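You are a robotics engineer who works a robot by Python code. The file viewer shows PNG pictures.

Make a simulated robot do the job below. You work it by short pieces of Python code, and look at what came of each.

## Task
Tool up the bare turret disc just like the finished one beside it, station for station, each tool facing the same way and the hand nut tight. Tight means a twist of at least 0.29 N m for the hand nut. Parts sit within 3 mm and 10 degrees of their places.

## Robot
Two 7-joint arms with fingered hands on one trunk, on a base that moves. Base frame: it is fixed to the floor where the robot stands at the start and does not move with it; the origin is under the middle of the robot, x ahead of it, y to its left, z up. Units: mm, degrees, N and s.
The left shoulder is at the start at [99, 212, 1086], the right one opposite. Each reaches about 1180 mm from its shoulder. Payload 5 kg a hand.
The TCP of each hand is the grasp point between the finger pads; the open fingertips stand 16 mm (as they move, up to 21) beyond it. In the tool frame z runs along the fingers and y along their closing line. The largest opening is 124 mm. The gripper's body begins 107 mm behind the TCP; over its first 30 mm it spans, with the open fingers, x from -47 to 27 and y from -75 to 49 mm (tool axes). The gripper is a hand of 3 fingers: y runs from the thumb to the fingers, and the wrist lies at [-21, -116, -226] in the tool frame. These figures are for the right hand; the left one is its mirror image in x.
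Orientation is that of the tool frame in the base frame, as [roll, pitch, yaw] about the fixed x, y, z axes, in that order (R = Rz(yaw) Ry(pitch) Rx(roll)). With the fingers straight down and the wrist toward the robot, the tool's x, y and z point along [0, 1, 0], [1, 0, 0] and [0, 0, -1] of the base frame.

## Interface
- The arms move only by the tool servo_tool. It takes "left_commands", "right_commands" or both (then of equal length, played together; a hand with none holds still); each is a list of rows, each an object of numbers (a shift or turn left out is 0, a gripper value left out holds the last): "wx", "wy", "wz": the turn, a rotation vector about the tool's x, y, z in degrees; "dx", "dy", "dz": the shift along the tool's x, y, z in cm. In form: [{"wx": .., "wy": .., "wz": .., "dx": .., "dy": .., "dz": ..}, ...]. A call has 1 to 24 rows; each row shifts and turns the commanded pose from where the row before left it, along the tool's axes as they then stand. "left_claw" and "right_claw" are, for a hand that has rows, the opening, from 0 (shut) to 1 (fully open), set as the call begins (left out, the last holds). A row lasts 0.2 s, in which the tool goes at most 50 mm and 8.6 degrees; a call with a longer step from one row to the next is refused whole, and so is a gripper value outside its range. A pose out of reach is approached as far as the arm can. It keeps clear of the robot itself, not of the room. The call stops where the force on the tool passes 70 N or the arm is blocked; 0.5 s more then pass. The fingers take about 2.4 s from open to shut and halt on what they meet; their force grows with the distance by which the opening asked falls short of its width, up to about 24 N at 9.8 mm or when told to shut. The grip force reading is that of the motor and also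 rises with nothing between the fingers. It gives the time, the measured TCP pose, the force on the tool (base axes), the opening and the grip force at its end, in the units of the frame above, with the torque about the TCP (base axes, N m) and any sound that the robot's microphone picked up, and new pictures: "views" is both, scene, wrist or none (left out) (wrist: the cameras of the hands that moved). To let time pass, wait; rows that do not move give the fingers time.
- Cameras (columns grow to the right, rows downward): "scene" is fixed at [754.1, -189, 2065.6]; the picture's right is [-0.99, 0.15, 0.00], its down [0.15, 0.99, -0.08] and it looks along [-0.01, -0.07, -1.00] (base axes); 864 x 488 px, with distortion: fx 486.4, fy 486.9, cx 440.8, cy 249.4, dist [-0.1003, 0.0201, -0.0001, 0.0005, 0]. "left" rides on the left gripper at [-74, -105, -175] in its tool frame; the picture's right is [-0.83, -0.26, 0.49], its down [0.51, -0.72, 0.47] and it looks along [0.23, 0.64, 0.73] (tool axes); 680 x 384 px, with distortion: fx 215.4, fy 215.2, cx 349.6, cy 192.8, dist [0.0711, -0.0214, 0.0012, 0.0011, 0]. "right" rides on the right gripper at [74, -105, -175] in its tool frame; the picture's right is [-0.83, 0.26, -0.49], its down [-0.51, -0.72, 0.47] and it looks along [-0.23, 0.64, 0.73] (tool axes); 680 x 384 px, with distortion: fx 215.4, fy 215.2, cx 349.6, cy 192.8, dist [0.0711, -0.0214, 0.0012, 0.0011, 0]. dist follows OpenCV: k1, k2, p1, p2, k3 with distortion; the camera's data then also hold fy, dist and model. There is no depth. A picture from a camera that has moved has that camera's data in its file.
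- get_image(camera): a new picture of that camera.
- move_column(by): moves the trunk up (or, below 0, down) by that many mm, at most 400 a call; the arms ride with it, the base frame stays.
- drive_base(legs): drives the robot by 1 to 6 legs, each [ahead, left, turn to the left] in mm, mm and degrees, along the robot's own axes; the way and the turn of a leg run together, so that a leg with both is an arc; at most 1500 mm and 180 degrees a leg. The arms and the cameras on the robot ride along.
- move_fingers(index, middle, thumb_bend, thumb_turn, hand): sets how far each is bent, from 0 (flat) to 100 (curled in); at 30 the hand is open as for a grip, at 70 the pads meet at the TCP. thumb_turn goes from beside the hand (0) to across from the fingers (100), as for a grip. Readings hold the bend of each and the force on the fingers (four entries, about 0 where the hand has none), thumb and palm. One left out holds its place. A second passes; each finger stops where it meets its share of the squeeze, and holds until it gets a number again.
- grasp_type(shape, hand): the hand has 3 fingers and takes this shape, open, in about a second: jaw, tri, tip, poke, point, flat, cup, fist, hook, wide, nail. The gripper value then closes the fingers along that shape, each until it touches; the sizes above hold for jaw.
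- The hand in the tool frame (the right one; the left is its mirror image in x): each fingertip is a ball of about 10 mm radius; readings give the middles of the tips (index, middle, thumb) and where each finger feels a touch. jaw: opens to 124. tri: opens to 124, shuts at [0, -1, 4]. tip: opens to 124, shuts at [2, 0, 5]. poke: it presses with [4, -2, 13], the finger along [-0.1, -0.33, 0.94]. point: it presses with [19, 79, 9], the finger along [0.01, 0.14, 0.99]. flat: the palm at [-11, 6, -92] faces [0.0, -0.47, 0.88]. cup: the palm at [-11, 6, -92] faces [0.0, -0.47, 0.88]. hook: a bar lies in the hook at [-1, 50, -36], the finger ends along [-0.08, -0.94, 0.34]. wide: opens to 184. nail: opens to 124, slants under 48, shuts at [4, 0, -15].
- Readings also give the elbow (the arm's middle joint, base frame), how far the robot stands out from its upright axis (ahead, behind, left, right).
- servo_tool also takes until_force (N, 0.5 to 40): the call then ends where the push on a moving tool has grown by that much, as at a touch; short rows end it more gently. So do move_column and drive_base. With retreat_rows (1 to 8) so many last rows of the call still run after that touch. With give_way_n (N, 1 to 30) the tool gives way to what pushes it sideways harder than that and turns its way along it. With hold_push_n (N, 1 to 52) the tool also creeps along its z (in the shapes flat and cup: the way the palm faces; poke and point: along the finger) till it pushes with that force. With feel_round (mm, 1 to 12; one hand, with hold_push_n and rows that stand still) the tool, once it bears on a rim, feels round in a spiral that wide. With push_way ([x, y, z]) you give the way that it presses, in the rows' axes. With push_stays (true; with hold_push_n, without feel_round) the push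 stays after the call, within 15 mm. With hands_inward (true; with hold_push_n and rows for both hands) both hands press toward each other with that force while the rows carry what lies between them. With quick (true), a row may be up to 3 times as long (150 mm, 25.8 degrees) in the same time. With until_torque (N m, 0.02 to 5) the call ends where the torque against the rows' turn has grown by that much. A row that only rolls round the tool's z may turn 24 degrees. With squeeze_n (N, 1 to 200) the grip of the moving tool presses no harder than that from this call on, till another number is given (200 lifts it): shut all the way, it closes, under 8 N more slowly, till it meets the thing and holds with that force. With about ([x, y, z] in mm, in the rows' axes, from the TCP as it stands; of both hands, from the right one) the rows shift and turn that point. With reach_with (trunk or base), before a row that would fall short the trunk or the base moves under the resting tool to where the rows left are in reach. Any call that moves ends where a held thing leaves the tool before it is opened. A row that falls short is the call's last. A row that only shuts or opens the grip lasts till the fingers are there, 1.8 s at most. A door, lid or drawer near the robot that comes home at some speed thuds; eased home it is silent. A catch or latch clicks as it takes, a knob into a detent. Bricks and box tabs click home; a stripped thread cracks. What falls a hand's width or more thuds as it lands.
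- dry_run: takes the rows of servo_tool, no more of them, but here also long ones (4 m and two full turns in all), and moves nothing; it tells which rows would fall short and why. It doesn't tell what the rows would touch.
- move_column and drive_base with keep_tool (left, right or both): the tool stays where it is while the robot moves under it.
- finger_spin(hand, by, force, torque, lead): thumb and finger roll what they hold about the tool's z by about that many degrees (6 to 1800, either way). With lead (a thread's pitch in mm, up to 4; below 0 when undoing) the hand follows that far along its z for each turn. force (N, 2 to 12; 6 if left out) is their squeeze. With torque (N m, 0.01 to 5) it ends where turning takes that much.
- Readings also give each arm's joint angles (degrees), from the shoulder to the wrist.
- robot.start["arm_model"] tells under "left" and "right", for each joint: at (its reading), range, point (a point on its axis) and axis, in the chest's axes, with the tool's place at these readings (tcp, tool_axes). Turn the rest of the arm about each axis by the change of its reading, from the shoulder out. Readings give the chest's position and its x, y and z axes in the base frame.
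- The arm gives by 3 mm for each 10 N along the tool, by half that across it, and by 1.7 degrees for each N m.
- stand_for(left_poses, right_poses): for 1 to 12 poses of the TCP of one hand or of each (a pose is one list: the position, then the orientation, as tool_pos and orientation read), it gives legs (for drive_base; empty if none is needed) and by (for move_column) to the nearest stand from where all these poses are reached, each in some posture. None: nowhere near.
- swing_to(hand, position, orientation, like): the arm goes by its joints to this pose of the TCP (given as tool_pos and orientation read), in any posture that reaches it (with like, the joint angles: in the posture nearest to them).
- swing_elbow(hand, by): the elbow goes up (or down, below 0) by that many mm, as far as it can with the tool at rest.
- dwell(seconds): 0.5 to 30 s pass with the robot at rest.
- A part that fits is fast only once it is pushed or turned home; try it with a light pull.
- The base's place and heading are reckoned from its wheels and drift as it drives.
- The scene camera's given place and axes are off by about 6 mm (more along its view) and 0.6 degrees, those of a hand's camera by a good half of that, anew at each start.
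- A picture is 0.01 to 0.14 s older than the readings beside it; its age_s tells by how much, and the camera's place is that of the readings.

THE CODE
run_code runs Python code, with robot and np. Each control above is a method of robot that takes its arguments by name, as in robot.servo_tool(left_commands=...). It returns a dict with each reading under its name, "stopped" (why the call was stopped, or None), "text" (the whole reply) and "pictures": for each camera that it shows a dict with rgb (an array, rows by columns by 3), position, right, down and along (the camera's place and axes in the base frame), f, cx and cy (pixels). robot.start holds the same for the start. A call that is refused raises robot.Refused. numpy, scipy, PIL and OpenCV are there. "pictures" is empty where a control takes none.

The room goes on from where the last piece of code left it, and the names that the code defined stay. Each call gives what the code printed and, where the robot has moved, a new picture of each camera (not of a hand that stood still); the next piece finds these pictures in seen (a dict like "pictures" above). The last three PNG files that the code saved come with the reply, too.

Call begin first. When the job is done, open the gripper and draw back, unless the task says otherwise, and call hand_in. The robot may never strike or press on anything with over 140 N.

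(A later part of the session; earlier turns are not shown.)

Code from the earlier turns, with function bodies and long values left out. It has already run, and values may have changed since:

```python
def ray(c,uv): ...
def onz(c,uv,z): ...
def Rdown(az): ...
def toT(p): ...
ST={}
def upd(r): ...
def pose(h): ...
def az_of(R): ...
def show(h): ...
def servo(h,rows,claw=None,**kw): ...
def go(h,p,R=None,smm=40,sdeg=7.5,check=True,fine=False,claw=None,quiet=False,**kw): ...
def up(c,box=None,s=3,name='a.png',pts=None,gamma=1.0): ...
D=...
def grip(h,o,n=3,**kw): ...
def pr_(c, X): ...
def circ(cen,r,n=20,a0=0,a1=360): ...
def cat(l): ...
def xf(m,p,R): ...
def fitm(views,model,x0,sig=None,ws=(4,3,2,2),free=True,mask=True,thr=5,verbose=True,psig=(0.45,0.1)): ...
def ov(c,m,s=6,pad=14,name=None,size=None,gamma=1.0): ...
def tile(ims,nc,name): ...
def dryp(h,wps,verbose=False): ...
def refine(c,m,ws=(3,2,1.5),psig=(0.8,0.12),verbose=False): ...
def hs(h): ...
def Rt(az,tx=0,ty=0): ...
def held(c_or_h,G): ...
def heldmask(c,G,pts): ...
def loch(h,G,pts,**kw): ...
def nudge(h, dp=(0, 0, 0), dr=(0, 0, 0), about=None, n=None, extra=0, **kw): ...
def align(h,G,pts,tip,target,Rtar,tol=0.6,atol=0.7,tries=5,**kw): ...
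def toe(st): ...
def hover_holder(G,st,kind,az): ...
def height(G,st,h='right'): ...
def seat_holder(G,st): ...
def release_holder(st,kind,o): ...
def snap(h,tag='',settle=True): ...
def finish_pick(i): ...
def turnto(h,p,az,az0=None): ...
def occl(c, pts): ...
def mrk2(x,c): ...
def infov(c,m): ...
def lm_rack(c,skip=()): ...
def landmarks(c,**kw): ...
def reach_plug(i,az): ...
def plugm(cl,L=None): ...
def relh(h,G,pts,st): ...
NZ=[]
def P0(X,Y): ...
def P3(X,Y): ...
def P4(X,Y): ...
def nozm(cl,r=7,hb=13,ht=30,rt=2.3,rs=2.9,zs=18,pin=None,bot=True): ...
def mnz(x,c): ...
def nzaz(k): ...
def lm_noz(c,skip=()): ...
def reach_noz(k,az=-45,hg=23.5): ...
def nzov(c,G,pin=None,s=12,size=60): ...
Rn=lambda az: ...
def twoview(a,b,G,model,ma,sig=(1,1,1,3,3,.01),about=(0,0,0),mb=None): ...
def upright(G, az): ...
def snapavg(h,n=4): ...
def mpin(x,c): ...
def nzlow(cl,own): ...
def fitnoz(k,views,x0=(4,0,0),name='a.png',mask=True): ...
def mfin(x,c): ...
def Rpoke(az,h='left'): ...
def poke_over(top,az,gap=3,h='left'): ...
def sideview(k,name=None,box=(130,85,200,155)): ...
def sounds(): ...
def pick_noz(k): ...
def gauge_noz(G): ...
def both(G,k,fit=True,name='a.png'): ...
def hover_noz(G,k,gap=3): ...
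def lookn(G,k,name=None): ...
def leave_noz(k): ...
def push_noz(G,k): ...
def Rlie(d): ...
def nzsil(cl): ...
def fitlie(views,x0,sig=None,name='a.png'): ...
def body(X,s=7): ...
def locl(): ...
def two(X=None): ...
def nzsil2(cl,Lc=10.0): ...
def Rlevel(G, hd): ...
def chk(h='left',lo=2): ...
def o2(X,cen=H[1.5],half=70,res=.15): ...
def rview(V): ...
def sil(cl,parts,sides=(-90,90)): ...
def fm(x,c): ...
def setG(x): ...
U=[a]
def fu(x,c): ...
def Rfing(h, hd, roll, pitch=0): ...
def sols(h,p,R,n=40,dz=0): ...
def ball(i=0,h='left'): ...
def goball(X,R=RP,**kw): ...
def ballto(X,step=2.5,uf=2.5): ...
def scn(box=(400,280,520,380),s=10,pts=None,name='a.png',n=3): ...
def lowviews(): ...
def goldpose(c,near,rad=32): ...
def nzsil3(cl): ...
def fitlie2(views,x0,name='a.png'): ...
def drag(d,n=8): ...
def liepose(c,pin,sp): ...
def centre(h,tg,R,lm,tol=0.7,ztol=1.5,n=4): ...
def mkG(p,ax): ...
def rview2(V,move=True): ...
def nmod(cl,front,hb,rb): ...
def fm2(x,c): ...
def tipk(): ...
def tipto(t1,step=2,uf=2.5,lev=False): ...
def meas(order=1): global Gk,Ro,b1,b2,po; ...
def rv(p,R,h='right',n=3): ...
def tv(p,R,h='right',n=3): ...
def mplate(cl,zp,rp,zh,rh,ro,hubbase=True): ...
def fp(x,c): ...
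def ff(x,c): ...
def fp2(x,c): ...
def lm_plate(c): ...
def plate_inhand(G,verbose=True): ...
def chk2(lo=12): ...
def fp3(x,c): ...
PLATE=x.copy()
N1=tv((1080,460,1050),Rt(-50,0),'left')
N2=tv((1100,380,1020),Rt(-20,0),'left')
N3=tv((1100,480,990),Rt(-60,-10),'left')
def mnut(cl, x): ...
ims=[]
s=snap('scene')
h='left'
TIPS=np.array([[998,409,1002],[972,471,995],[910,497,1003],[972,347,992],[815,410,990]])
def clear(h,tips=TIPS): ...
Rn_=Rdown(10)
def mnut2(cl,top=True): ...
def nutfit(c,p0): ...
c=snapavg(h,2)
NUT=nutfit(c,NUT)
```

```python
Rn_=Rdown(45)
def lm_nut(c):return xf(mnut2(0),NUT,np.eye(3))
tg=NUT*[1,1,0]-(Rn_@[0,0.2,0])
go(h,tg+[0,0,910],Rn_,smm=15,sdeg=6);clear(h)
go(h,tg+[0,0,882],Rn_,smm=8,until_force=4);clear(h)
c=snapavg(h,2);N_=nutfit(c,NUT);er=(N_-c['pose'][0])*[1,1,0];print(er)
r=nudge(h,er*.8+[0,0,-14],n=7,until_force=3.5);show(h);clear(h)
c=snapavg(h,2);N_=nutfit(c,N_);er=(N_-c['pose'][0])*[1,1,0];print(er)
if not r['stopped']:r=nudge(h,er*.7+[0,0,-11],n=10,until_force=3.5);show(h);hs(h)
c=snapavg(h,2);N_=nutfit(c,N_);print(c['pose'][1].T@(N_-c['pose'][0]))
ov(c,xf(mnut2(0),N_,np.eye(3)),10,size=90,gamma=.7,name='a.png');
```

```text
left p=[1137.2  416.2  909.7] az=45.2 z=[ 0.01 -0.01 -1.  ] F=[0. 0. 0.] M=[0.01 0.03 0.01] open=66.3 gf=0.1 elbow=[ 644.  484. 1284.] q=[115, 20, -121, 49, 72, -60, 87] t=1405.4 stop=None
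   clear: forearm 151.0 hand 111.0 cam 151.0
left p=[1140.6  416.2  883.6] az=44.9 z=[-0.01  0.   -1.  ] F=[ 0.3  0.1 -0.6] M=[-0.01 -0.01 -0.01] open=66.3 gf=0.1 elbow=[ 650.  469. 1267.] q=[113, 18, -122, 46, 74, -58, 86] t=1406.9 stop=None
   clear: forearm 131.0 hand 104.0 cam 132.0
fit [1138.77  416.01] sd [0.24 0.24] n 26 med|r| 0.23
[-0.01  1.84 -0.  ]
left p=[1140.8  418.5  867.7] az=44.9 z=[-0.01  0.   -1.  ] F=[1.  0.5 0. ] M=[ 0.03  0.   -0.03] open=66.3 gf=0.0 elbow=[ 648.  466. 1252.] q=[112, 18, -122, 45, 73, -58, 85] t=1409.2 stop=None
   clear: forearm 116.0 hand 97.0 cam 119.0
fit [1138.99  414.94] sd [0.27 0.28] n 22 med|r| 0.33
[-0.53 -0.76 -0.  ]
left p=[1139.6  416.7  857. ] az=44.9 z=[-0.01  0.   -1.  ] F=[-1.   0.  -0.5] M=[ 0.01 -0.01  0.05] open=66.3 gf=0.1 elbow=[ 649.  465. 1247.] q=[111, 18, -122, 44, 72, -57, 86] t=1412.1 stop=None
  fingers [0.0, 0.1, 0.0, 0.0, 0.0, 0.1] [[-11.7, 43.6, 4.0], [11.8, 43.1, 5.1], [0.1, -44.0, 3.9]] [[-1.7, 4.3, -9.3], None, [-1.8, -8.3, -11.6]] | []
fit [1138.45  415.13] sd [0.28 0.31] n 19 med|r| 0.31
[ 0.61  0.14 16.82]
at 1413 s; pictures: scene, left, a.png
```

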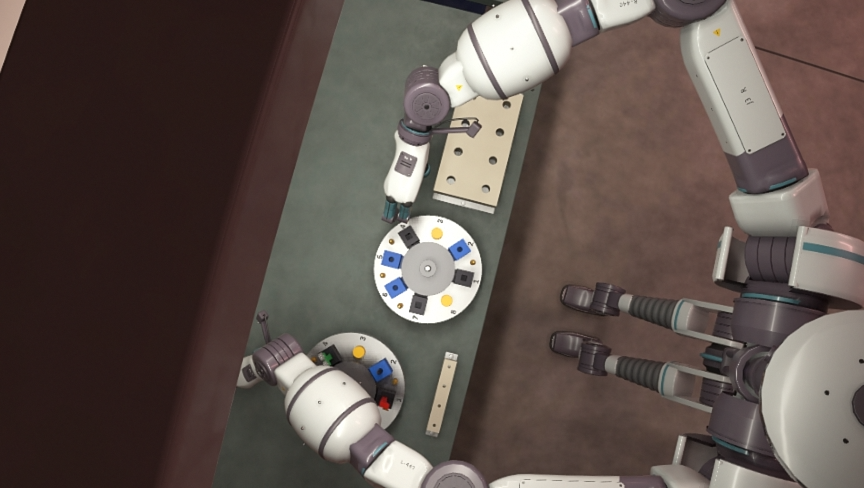

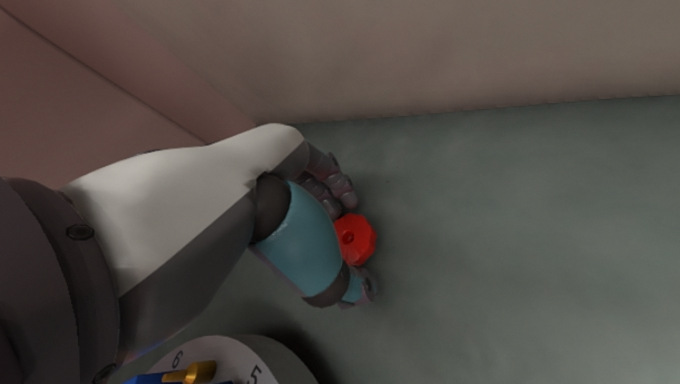

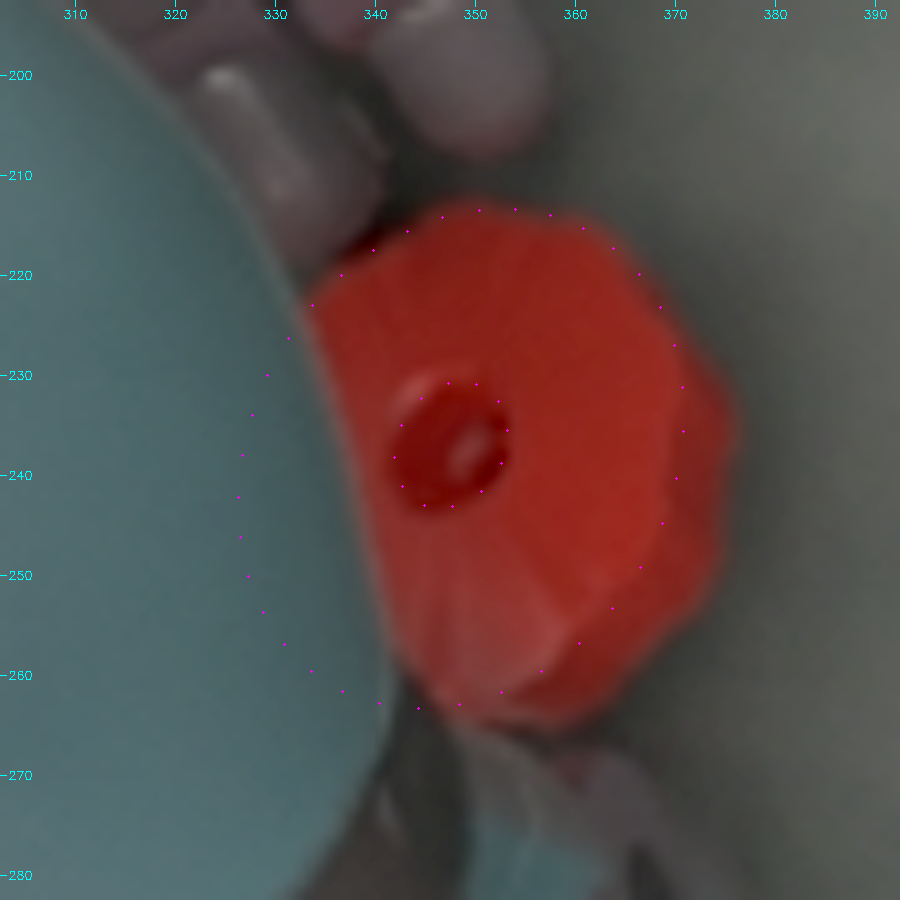

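```python
nudge(h,(0,0,1.2),n=1);grip(h,0.0,n=7,squeeze_n=14);show(h);hs(h)
c=snapavg(h,3);N_=nutfit(c,N_);GN=(c['pose'][1].T@(N_-c['pose'][0]),c['pose'][1].T.copy());print(GN[0])
ims=[ov(c,xf(mnut2(0),N_,np.eye(3)),10,size=80,gamma=.7)]
nudge(h,(0,0,12),n=4);upd(robot.dwell(seconds=2));show(h);hs(h)
c=snapavg(h,3);ims.append(ov(c,xf(mnut2(0),*held(c,GN)),10,size=80,gamma=.7));tile(ims,2,'a.png')
```

```text
left p=[1139.8  416.2  858.6] az=44.9 z=[-0.01  0.   -1.  ] F=[0.2 1.3 0.3] M=[ 0.02  0.01 -0.01] open=40.0 gf=14.5 elbow=[ 649.  464. 1249.] q=[111, 18, -122, 44, 72, -57, 86] t=1415.5 stop=None
  fingers [6.5, 7.2, 0.0, 0.0, 13.2, 0.0] [[-13.4, 27.7, 5.4], [11.5, 29.6, 5.3], [-0.6, -32.9, 3.9]] [[-10.2, 20.8, 5.2], [9.2, 23.3, 4.3], [0.8, -24.6, 3.6]] | []
fit [1138.07  416.88] sd [0.27 0.29] n 19 med|r| 0.29
[ 0.39 -0.   18.49]
left p=[1140.1  418.   871.6] az=45.0 z=[-0.01 -0.   -1.  ] F=[ 0.4 -0.1 -0.7] M=[0.01 0.02 0.02] open=39.9 gf=13.7 elbow=[ 647.  470. 1256.] q=[112, 18, -121, 45, 72, -58, 86] t=1419.3 stop=None
  fingers [6.3, 6.5, 0.0, 0.1, 13.3, 0.0] [[-11.7, 28.5, 5.2], [12.6, 28.6, 5.2], [-1.0, -32.8, 3.6]] [[-10.0, 20.7, 4.5], [10.4, 21.3, 4.6], [-1.1, -24.3, 4.4]] | []
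at 1420 s; pictures: scene, left, a.png
```

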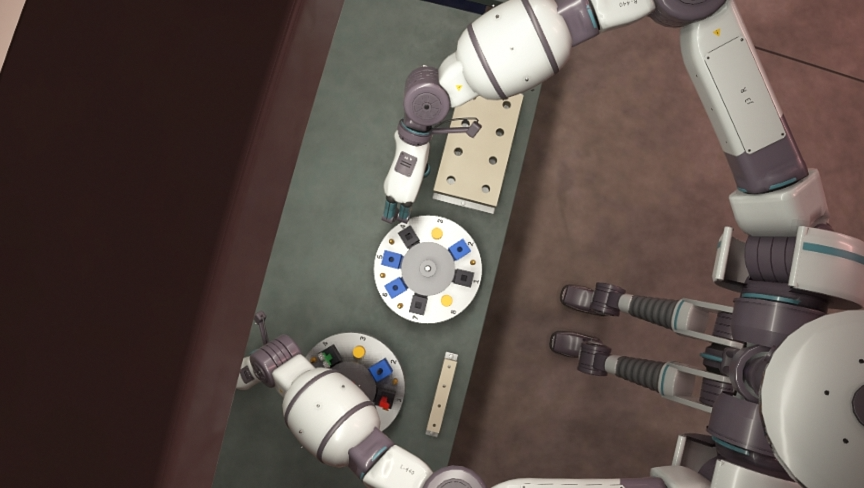

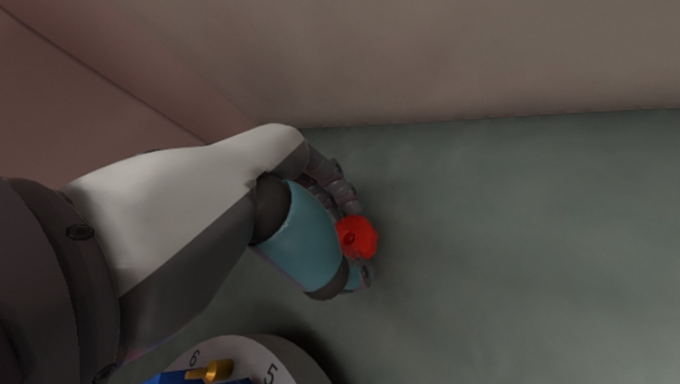

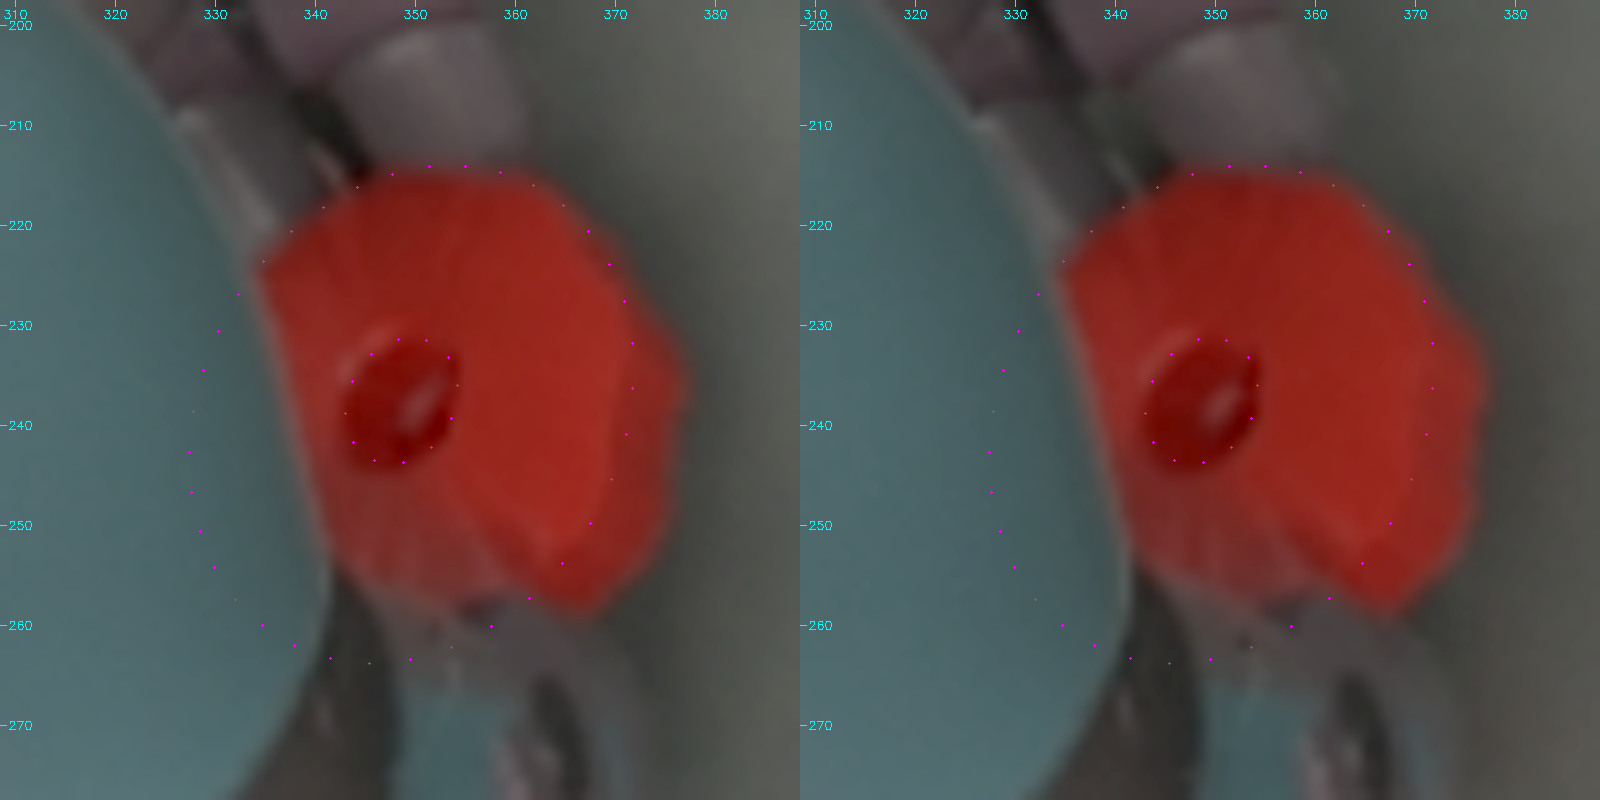

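```python
GN=(np.array([0.3,-0.2,18.3]),GN[1])
NBX=np.vstack([circ((0,0,z),27,12)[0] for z in(5,18)])
go('right',(860,-330,1070),Rt(60,-10),smm=30,quiet=True)
go(h,(1139,410,1020),Rn_,smm=20,quiet=True);chk2(8)
go(h,(1060,220,1030),Rn_,smm=25,quiet=True);chk2(8)
go(h,(D[0],D[1],1000),50,smm=25);chk2(8);print([l for l in ST['text'].split('\n') if 'allow' in l])
P=np.array([D[0],D[1],962])
for a0 in(60,75,90):print(a0,dryp(h,[(P,a0)]))
for a1 in(-120,-150,-170,-190):print(a1,dryp(h,[(P,60),(P,-30),(P,-100),(P,a1)]))
```

```text
ff [6.8, 6.9, 0.0, 0.0, 13.8, 0.0] 40.2 [-9.6, 21.4, 5.0] [-0.3, -25.3, 3.6]
   ff [6.8, 6.9, 0.0, 0.0, 13.7, 0.1] 40.2 [-10.3, 21.1, 5.5] [0.0, -25.2, 3.7]
left p=[ 806.6   90.7 1001.4] az=49.9 z=[ 0. -0. -1.] F=[ 0.6 -0.2 -0.2] M=[-0.01 -0.    0.  ] open=40.2 gf=14.0 elbow=[ 643.  407. 1424.] q=[132, 11, -118, 104, 78, -90, 141] t=1429.5 stop=None
   ff [6.7, 7.0, 0.0, 0.0, 13.7, 0.0] 40.2 [-9.7, 20.5, 4.7] [-0.4, -24.7, 3.7]
["left joints allow a turn about the tool's z of: [100.0, -70.0]"]
60 every row is in reach
75 every row is in reach
90 every row is in reach
-120 every row is in reach
-150 every row is in reach
-170 every row is in reach
-190 every row is in reach
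at 1430 s; pictures: scene, right, left
```

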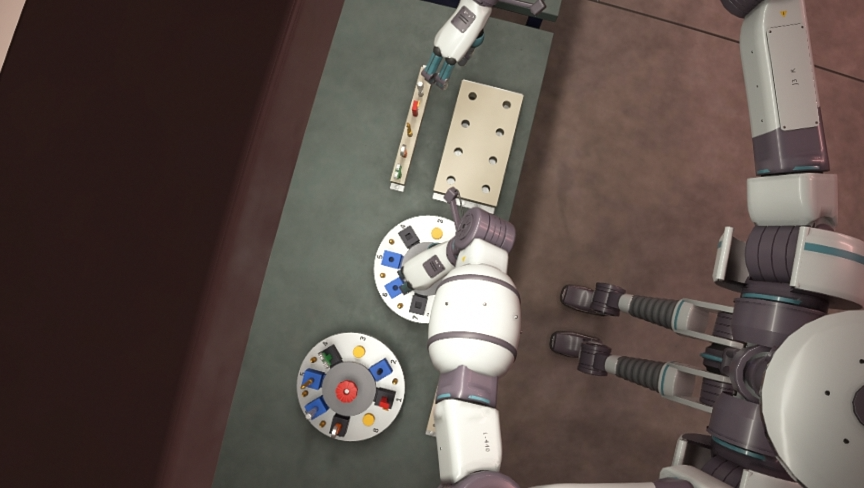

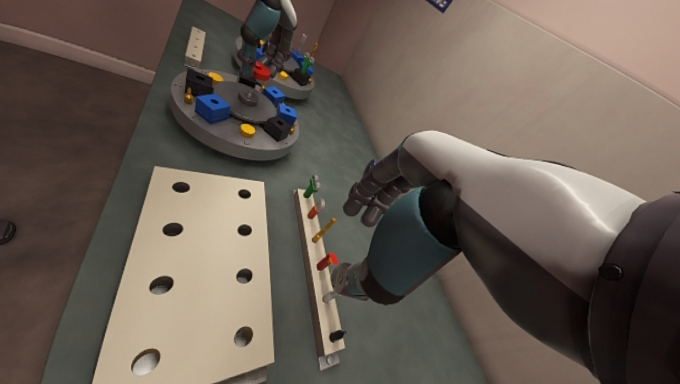

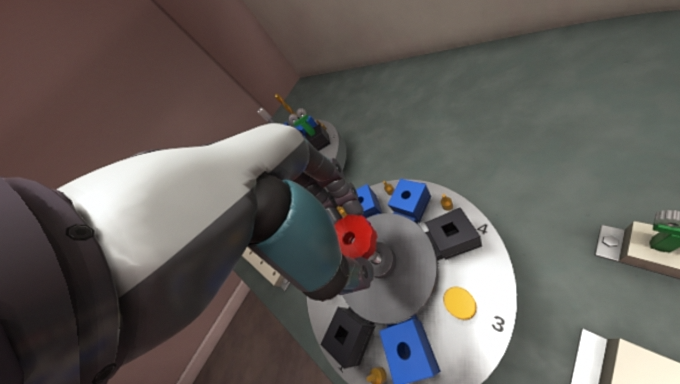

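```python
_lm3=landmarks
def landmarks(c,**kw):
    m=_lm3(c);p=infov(c,circ(PLATE+[0,0,3.9],63.8,48));k=occl(c,p[0]);return cat([m,(p[0][k],p[1][k])])
STUD=np.array([802.98,89.0,946.7])
P=STUD+[0,0,18.3+14]
go(h,P,70,smm=15,sdeg=6)
def nutrel():
    e=loch(h,GN,NBX);po,Ro=held(e,GN);d=po-STUD;print('  az',round(az_of(e['pose'][1])),'rel',d.round(2),'tilt',np.degrees(Ro[:2,2]).round(1),e['q'],'F',toT(ST[h+'_wrist_force']).round(1),'Mz',round(toT(ST[h+'_moment'])[2],3),'el',toT(ST[h+'_elbow']).round(0),np.round(ST[h+'_joint angles']).astype(int).tolist());return d,e
nutrel()
for i in range(4):
    servo(h,[{'wz':11}]*5);nutrel()
```

```text
left p=[802.1  88.5 979.8] az=70.1 z=[-0.01  0.01 -1.  ] F=[ 1.4  0.4 -0.7] M=[-0.03 -0.    0.02] open=39.6 gf=14.0 elbow=[ 650.  379. 1389.] q=[128, 7, -117, 97, 86, -98, 155] t=1430.8 stop=None
  az 70 rel [-3.03 -1.99 15.75] tilt [ 0.  -0.3] (218, 0.21) F [-0.3 -0.5 -1. ] Mz -0.03 el [ 650.  379. 1389.] [128, 7, -117, 97, 86, -98, 155]
  az 15 rel [-4.32 -0.88 15.8 ] tilt [-0.1  0.2] (200, 0.22) F [ 0.2 -0.1 -0.8] Mz -0.01 el [ 633.  470. 1406.] [131, 19, -119, 114, 60, -76, 117]
  az -40 rel [-2.45 -0.89 15.4 ] tilt [0.1 0.3] (176, 0.21) F [-0.6  0.1 -0.2] Mz -0.01 el [ 599.  542. 1422.] [134, 28, -126, 113, 60, -35, 63]
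  az -95 rel [-1.26 -1.09 14.48] tilt [0.6 0.2] (197, 0.19) F [-0.5  0.3  0.5] Mz 0.01 el [ 605.  571. 1300.] [116, 32, -104, 96, 117, -48, -44]
  az -150 rel [-1.4  -2.61 13.97] tilt [ 0.5 -0.3] (215, 0.19) F [-0.3  0.4 -0.6] Mz 0.01 el [ 647.  474. 1266.] [112, 20, -98, 78, 128, -85, -97]
at 1440 s; pictures: scene, left
```

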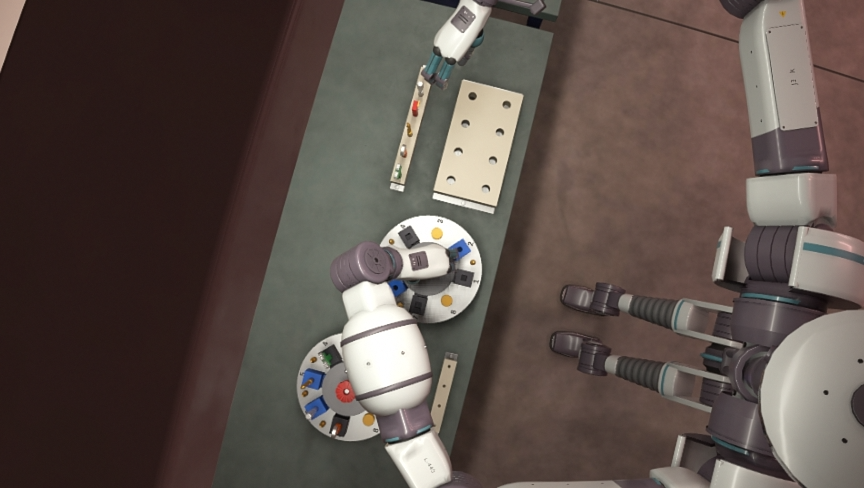

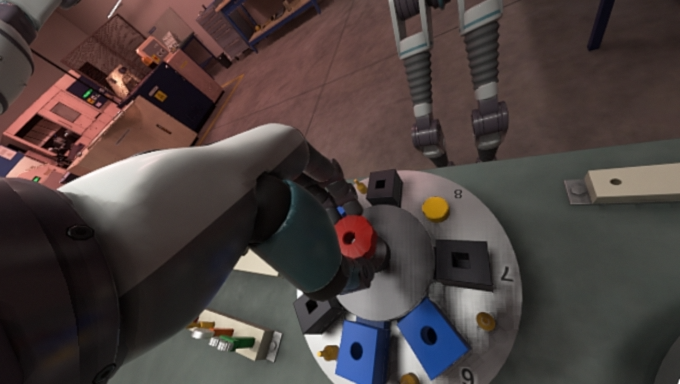

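```python
servo(h,[{'wz':-11}]*20);nutrel()
Ro=upright(GN,70)
e,err=align(h,GN,NBX,(0,0,0),STUD+[0,0,3],Ro,tol=0.45,atol=0.5,tries=9)
r=nudge(h,err*[.5,.5,0]+[0,0,-9],n=12,until_force=2.5);print(r['stopped'],sounds());hs(h)
d,e=nutrel()
ov(e,xf(mnut2(0),*held(e,GN)),10,size=90,gamma=.7,name='a.png');
```

```text
az 70 rel [-2.77 -2.89 13.73] tilt [-0.3 -0.4] (218, 0.24) F [-0.2 -0.2 -0.6] Mz -0.01 el [ 659.  402. 1329.] [120, 10, -108, 97, 79, -107, 154]
  align 0 err [  2.82   2.87 -10.85] rot [-0.36  0.25  0.18] (218, 0.24)
  align 1 err [ 0.58  0.   -0.47] rot [ 0.26 -0.2   0.19] (213, 0.23)
  align 2 err [ 0.12 -0.45 -0.35] rot [-0.08  0.05 -0.1 ] (214, 0.23)
  align 3 err [-0.15  0.43 -1.2 ] rot [-0.08  0.02 -0.13] (214, 0.2)
  align 4 err [-0.05 -0.52  0.11] rot [-0.02  0.06 -0.1 ] (212, 0.21)
  align 5 err [-0.28  0.39 -0.46] rot [-0.04  0.06 -0.15] (214, 0.23)
  align 6 err [-0.32  0.38 -0.34] rot [-0.05  0.06 -0.14] (216, 0.23)
  align 7 err [ 1.14 -0.22  0.85] rot [ 0.05 -0.48  0.37] (211, 0.22)
  align 8 err [-0.36  0.33 -0.04] rot [-0.04  0.05 -0.11] (214, 0.22)
stopped in row 7 (left hand): the force on the tool changed by as much as was asked; the commanded pose now lies on the row's line, as far along as the tool got ["stopped in row 7 (left hand): the force on the tool changed by as much as was asked; the commanded pose now lies on the row's line, as far along as the tool got"]
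  fingers [7.6, 8.2, 0.0, 0.0, 13.4, 0.1] [[-12.2, 28.1, 5.6], [10.6, 28.8, 4.3], [-0.6, -33.2, 4.5]] [[-9.4, 21.1, 4.9], [8.6, 21.7, 5.8], [0.8, -26.0, 3.7]] | ["stopped in row 7 (left hand): the force on the tool changed by as much as was asked; the commanded pose now lies on the row's line, as far along as the tool got"]
  az 70 rel [ 0.21  0.02 -1.67] tilt [-0.1 -0.2] (212, 0.21) F [-0.1  1.1 -1.3] Mz 0.01 el [ 661.  402. 1325.] [119, 10, -109, 96, 78, -105, 154]
at 1457 s; pictures: scene, left, a.png
```

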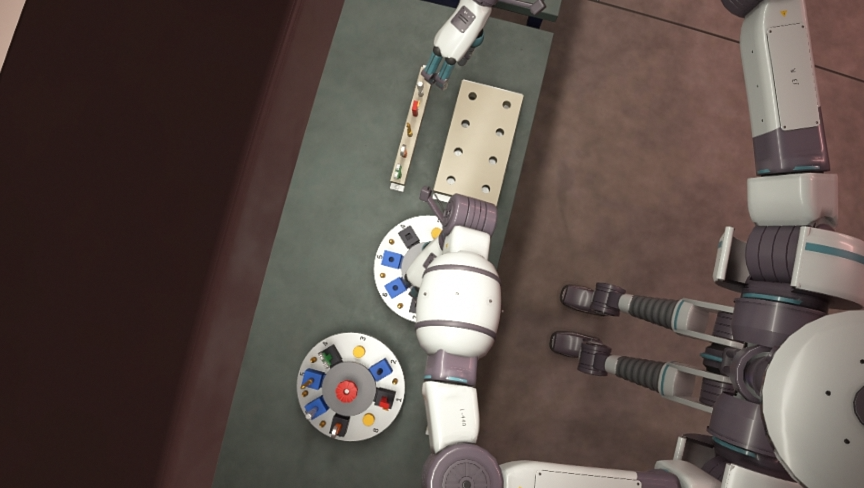

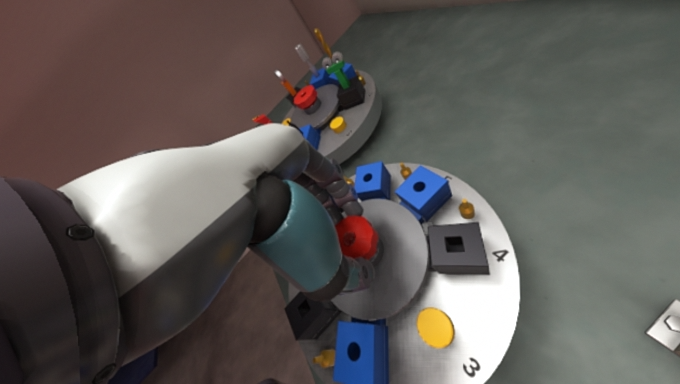

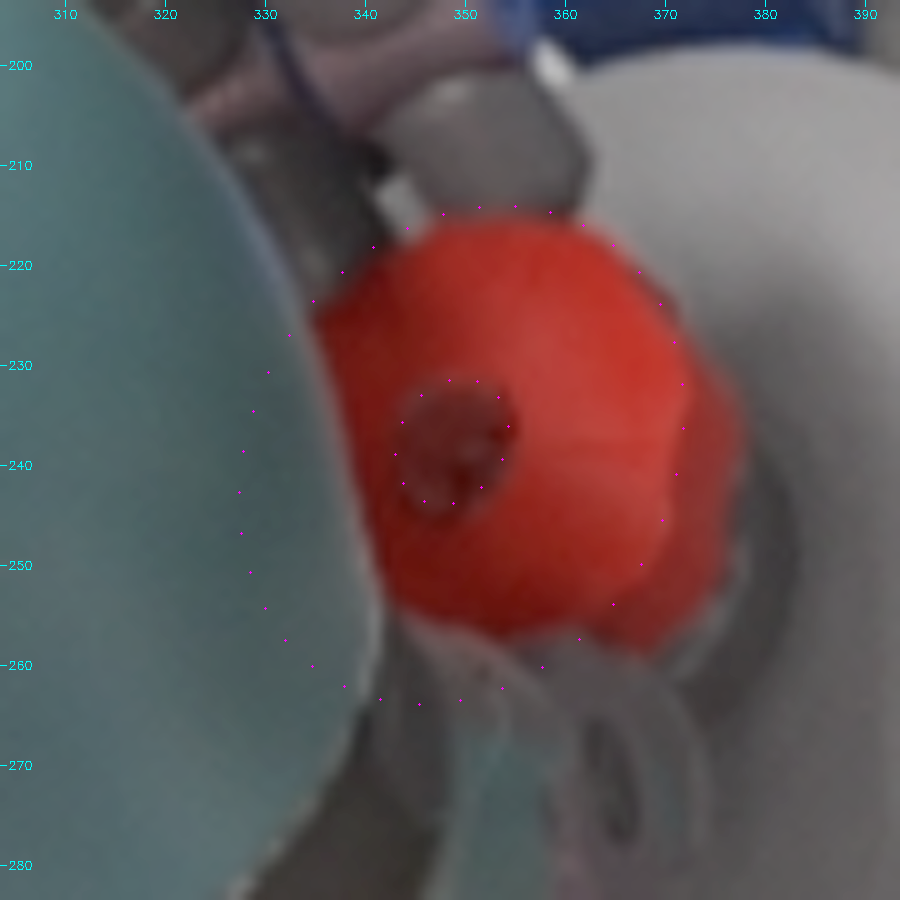

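```python
r=servo(h,[{}]*5,hold_push_n=4);print(sounds());d,e=nutrel()
for i in range(4):
    r=servo(h,[{'wz':7.8}]*7,hold_push_n=4,until_torque=0.25);print(sounds());d,e=nutrel()
    if r['stopped']:break
hs(h)
ov(e,xf(mnut2(0),*held(e,GN)),10,size=90,gamma=.7,name='a.png');
```

```text
[]
  az 70 rel [ 0.22  0.05 -1.94] tilt [-0.1 -0.1] (212, 0.21) F [-0.7  0.   2.3] Mz -0.01 el [ 662.  404. 1321.] [119, 10, -109, 96, 78, -105, 154]
[]
  az 16 rel [ 0.11  0.68 -2.37] tilt [-0.3  0.6] (177, 0.2) F [ 0.6 -0.8  2.1] Mz 0.05 el [ 637.  493. 1345.] [122, 21, -113, 112, 55, -81, 114]
[]
  az -39 rel [-0.25  0.73 -2.55] tilt [-0.   0.5] (172, 0.17) F [-1.4 -3.   1. ] Mz 0.02 el [ 599.  570. 1354.] [124, 32, -116, 112, 58, -42, 58]
[]
  az -94 rel [ 0.31  0.62 -3.16] tilt [0.3 0.5] (195, 0.19) F [-2.6 -0.4  3.4] Mz 0.08 el [ 608.  572. 1291.] [115, 32, -105, 97, 116, -46, -43]
[]
  az -148 rel [ 0.83  0.31 -3.49] tilt [0.5 0.3] (211, 0.19) F [-2.7 -0.2  4.8] Mz 0.04 el [ 643.  483. 1241.] [108, 20, -94, 78, 124, -85, -96]
  fingers [8.8, 7.9, 0.0, 0.1, 13.4, 0.1] [[-12.1, 29.8, 5.2], [11.9, 29.5, 5.1], [-0.1, -32.3, 4.1]] [[-10.4, 21.8, 5.4], [9.4, 23.0, 5.6], [-0.5, -24.1, 3.2]] | []
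at 1468 s; pictures: scene, left, a.png
```

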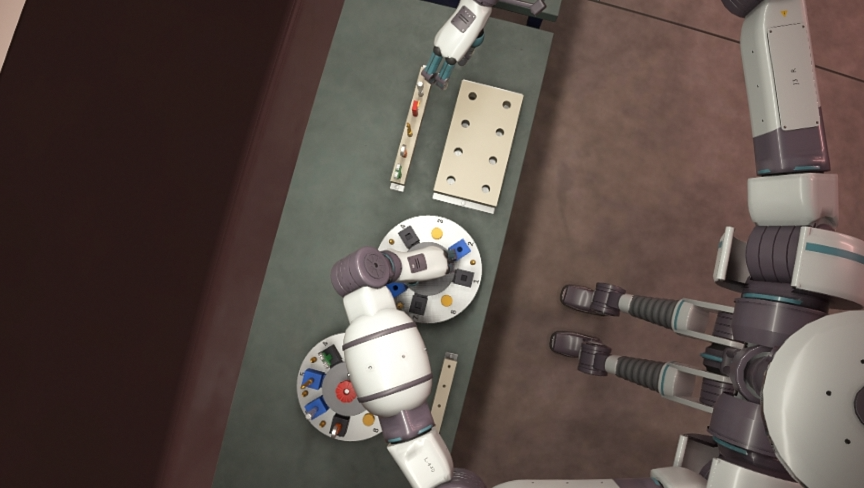

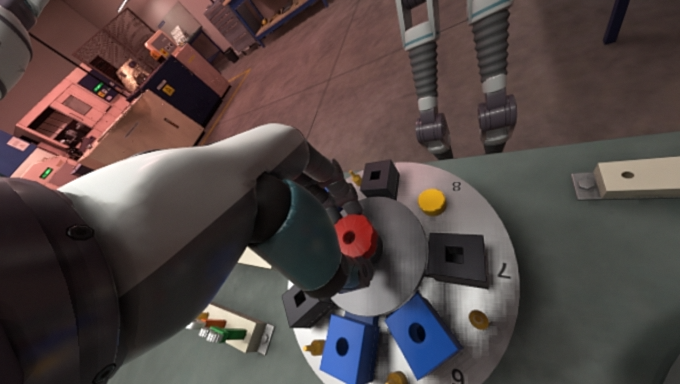

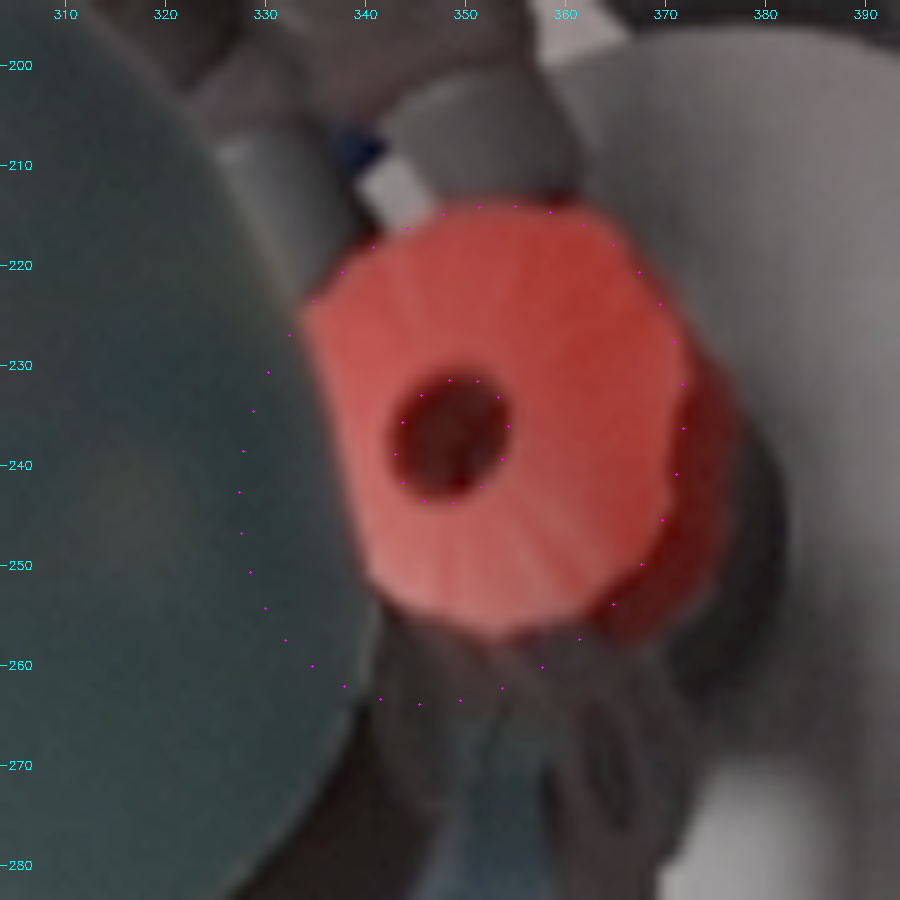

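```python
r=nudge(h,(0,0,3.5),n=5,until_force=7);upd(robot.dwell(seconds=.6));print('pull',toT(ST[h+'_wrist_force']).round(1));d,e=nutrel()
nudge(h,(0,0,-1.5),n=2)
def backswing(zrel,az1=70):
    grip(h,0.50,n=4);assert max(ST[h+'_finger forces'])<1,ST[h+'_finger forces']
    a0=az_of(pose(h)[1]);a0=a0-360 if a0>130 else a0;n=int(np.ceil((az1-a0)/11))
    r=servo(h,[{'wz':-(az1-a0)/n}]*n)
    for j in range(4):
        e=loch(h,GN,NBX);p,R=e['pose'];err=STUD+[0,0,zrel]-(p+R@[0.2,-0.2,18.3]);dr=np.degrees(np.cross(R[:,2],[0,0,-1.]))
        if (np.linalg.norm(err[:2])<0.7 and abs(err[2])<0.8) or j==3:break
        nudge(h,err*.75,dr*.7,extra=1)
    print('  regrip err',err.round(2),'tilt',dr.round(1))
def nutz(c):
    # height of the nut's top from its rim and hole, with the nut on the stud's axis
    x,_=fitm([c],lambda x,cc:xf(mnut2(0),STUD+[0,0,x[0]],np.eye(3)),[NZ[-1]-1],free=False,mask=True,ws=(3,2,1.5),verbose=False);return x[0]
NZ=[-3.3]
backswing(-3.5)
c=snapavg(h,2);c['mask']=heldmask(c,GN,NBX);e=refine(c,landmarks(c));NZ.append(nutz(e));print(NZ)
ov(e,xf(mnut2(0),STUD+[0,0,NZ[-1]],np.eye(3)),10,size=90,gamma=.7,name='a.png');
```

```text
pull [-3.  -0.4 -3. ]
  az -148 rel [ 0.98  0.32 -2.91] tilt [0.4 0.3] (214, 0.19) F [-3.1 -0.1 -3.9] Mz 0.06 el [ 643.  485. 1240.] [108, 20, -94, 78, 124, -85, -95]
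  regrip err [-0.63  0.22 -0.18] tilt [ 0.2 -0.3  0. ]
[-3.3, np.float64(-4.061108881141602)]
at 1480 s; pictures: scene, left, a.png
```

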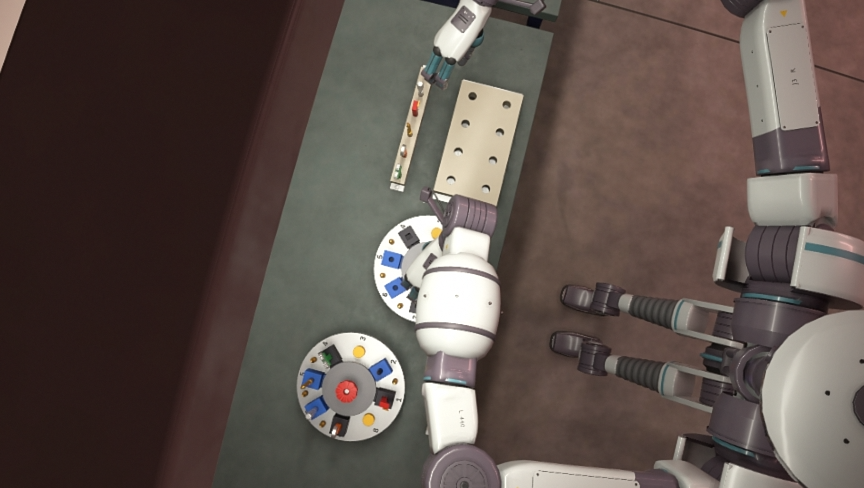

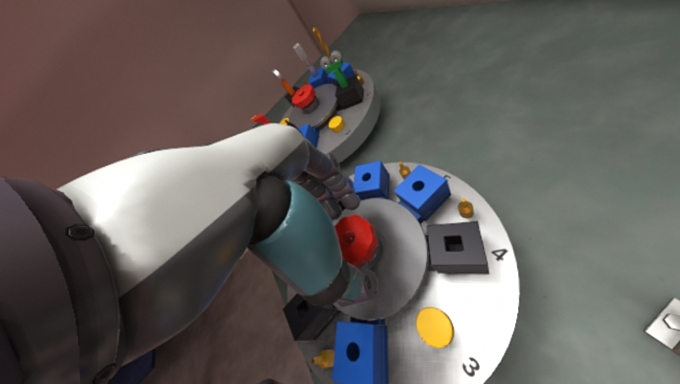

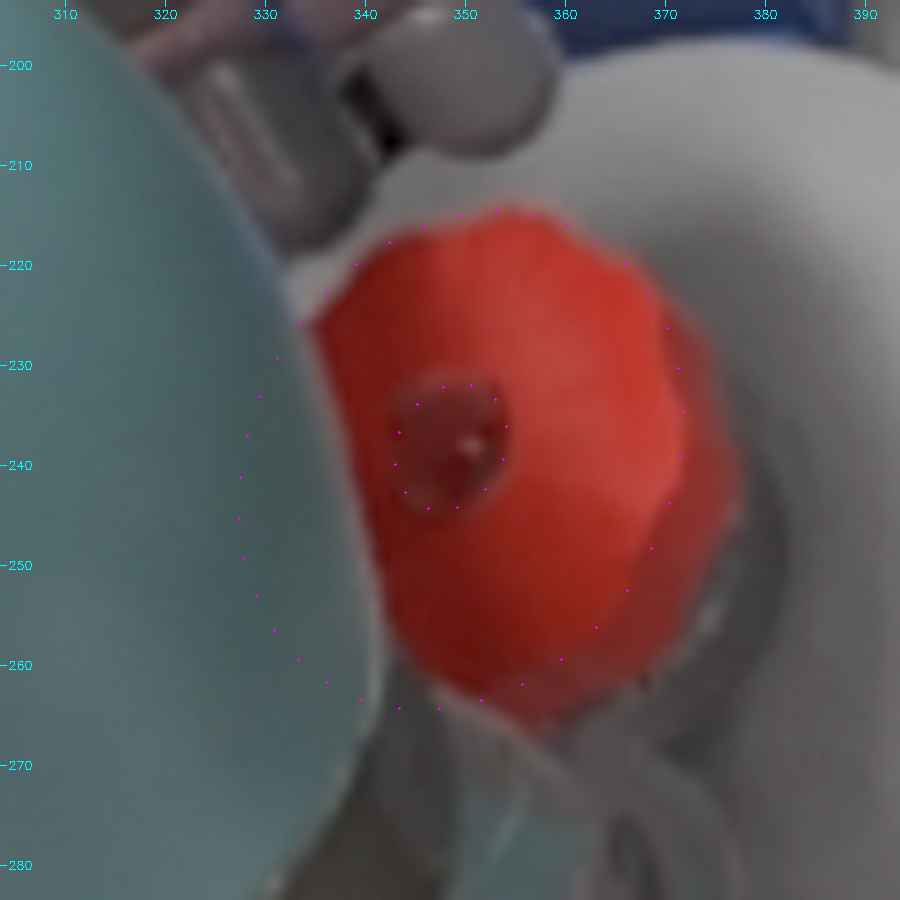

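```python
def stroke(ut=0.2):
    grip(h,0.0,n=4,squeeze_n=18)
    for i in range(3):
        r=servo(h,[{'wz':7.4}]*10,hold_push_n=2,until_torque=ut);s=sounds()
        if s:print(s)
        if r['stopped'] or i==2:d,e=nutrel()
        if r['stopped']:return d,True
    return d,False
for k in range(3):
    d,tight=stroke()
    if tight:break
    backswing(d[2]-0.2)
    c=snapavg(h,2);c['mask']=heldmask(c,GN,NBX);e=refine(c,landmarks(c));NZ.append(nutz(e));print(np.round(NZ,1))
```

```text
az -152 rel [ 0.47  0.37 -5.79] tilt [ 0.4 -0.1] (210, 0.21) F [-1.9 -2.2  0.8] Mz 0.0 el [ 646.  473. 1240.] [108, 19, -94, 77, 123, -88, -98]
  regrip err [ 0.06 -0.5   0.26] tilt [-0.   0.1  0. ]
[-3.3 -4.1 -5.5]
  az -152 rel [ 0.74 -0.47 -8.45] tilt [ 0.3 -0.2] (208, 0.2) F [-2.8 -1.6  2.6] Mz 0.05 el [ 643.  472. 1238.] [107, 19, -94, 76, 123, -88, -99]
  regrip err [-0.11  0.47 -0.33] tilt [-0.1  0.   0. ]
[-3.3 -4.1 -5.5 -6.4]
  az -152 rel [  0.85   0.41 -10.42] tilt [ 0.3 -0.2] (204, 0.17) F [-4.4  1.8  1.5] Mz 0.06 el [ 645.  474. 1236.] [107, 19, -94, 76, 123, -88, -98]
  regrip err [ 0.4   0.02 -0.49] tilt [ 0.  -0.2  0. ]
[-3.3 -4.1 -5.5 -6.4 -7.6]
at 1539 s; pictures: scene, left
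```

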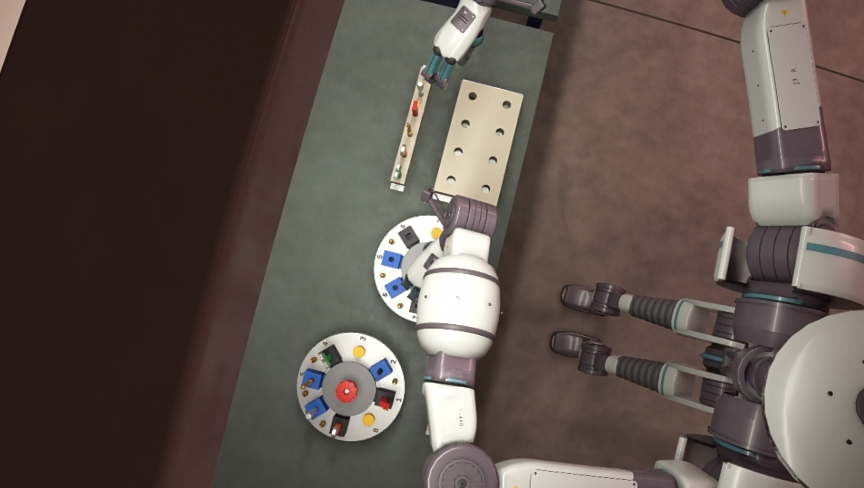

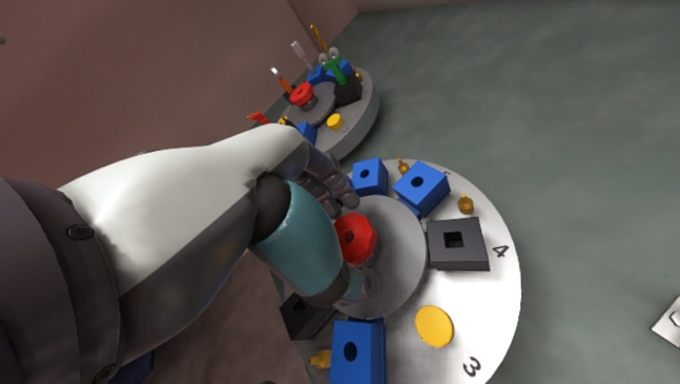

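```python
nudge(h,(0,0,2.6),n=2)
for k in range(4):
    d,tight=stroke()
    if tight:break
    backswing(NZ[-1]-1.2)
    c=snapavg(h,2);c['mask']=heldmask(c,GN,NBX);e=refine(c,landmarks(c));NZ.append(nutz(e));print(np.round(NZ,1))
show(h);hs(h)
```

```text
az -152 rel [  0.53  -0.39 -10.08] tilt [-0.1  0.2] (209, 0.18) F [-3.2 -3.4  1.8] Mz 0.05 el [ 644.  474. 1236.] [107, 19, -94, 77, 122, -87, -99]
  regrip err [ 0.11 -0.05  0.51] tilt [-0.  -0.2 -0. ]
[-3.3 -4.1 -5.5 -6.4 -7.6 -8.3]
  az -152 rel [  1.38   0.3  -11.33] tilt [0.1 0.2] (206, 0.18) F [-2.5 -1.6  1.6] Mz 0.02 el [ 644.  470. 1236.] [106, 19, -94, 76, 123, -87, -99]
  regrip err [-0.1   0.41 -0.06] tilt [0.1 0.1 0. ]
[-3.3 -4.1 -5.5 -6.4 -7.6 -8.3 -9.9]
['stopped in row 6 (left hand): the torque grew by the amount asked; the commanded pose is now the measured one']
  az -112 rel [  1.37   0.16 -10.59] tilt [-0.   0.3] (198, 0.22) F [-1.2 -0.6 -0.8] Mz 0.3 el [ 616.  548. 1251.] [108, 29, -97, 90, 120, -60, -64]
left p=[802.7  89.3 953.4] az=-112.2 z=[ 0.01 -0.   -1.  ] F=[-1.2 -0.6 -0.8] M=[-0.   -0.02  0.3 ] open=38.5 gf=18.0 elbow=[ 616.  548. 1251.] q=[108, 29, -97, 90, 120, -60, -64] t=1589.7 stop=None
  fingers [9.1, 10.7, 0.0, 0.0, 17.7, 0.1] [[-13.7, 29.8, 4.9], [12.1, 29.0, 4.8], [-1.4, -33.5, 3.4]] [[-10.7, 21.7, 5.8], [8.3, 23.1, 5.2], [0.6, -25.2, 4.6]] | []
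at 1590 s; pictures: scene, left
```

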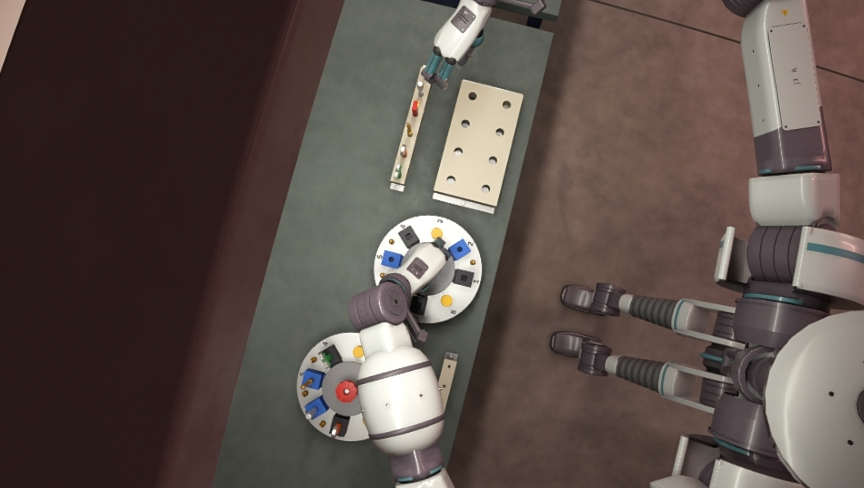

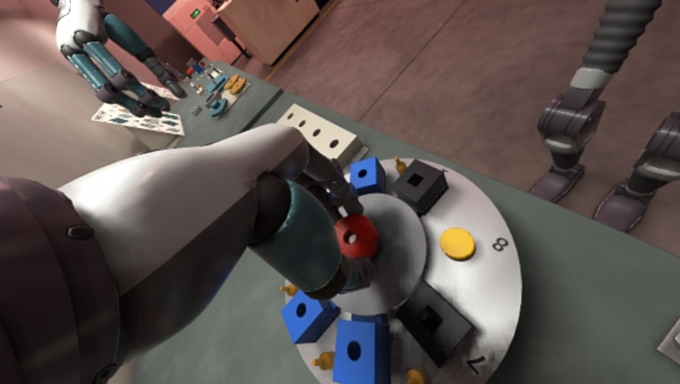

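```python
def mz(n=3):
    v=[]
    for i in range(n):upd(robot.dwell(seconds=.5));v.append(toT(ST[h+'_moment'])[2])
    return np.mean(v)
print(mz())
for i in range(10):
    r=servo(h,[{'wz':1.0}]*2,squeeze_n=23);s=sounds();m=mz(2);print(round(az_of(pose(h)[1]),1),round(m,3),s,ST[h+'_finger forces'])
    if m>0.41 or s:break
```

```text
0.3133333333333333
-114.3 0.46 [] [12.7, 13.6, 0.0, 0.1, 23.0, 0.0]
at 1593 s; pictures: scene
```

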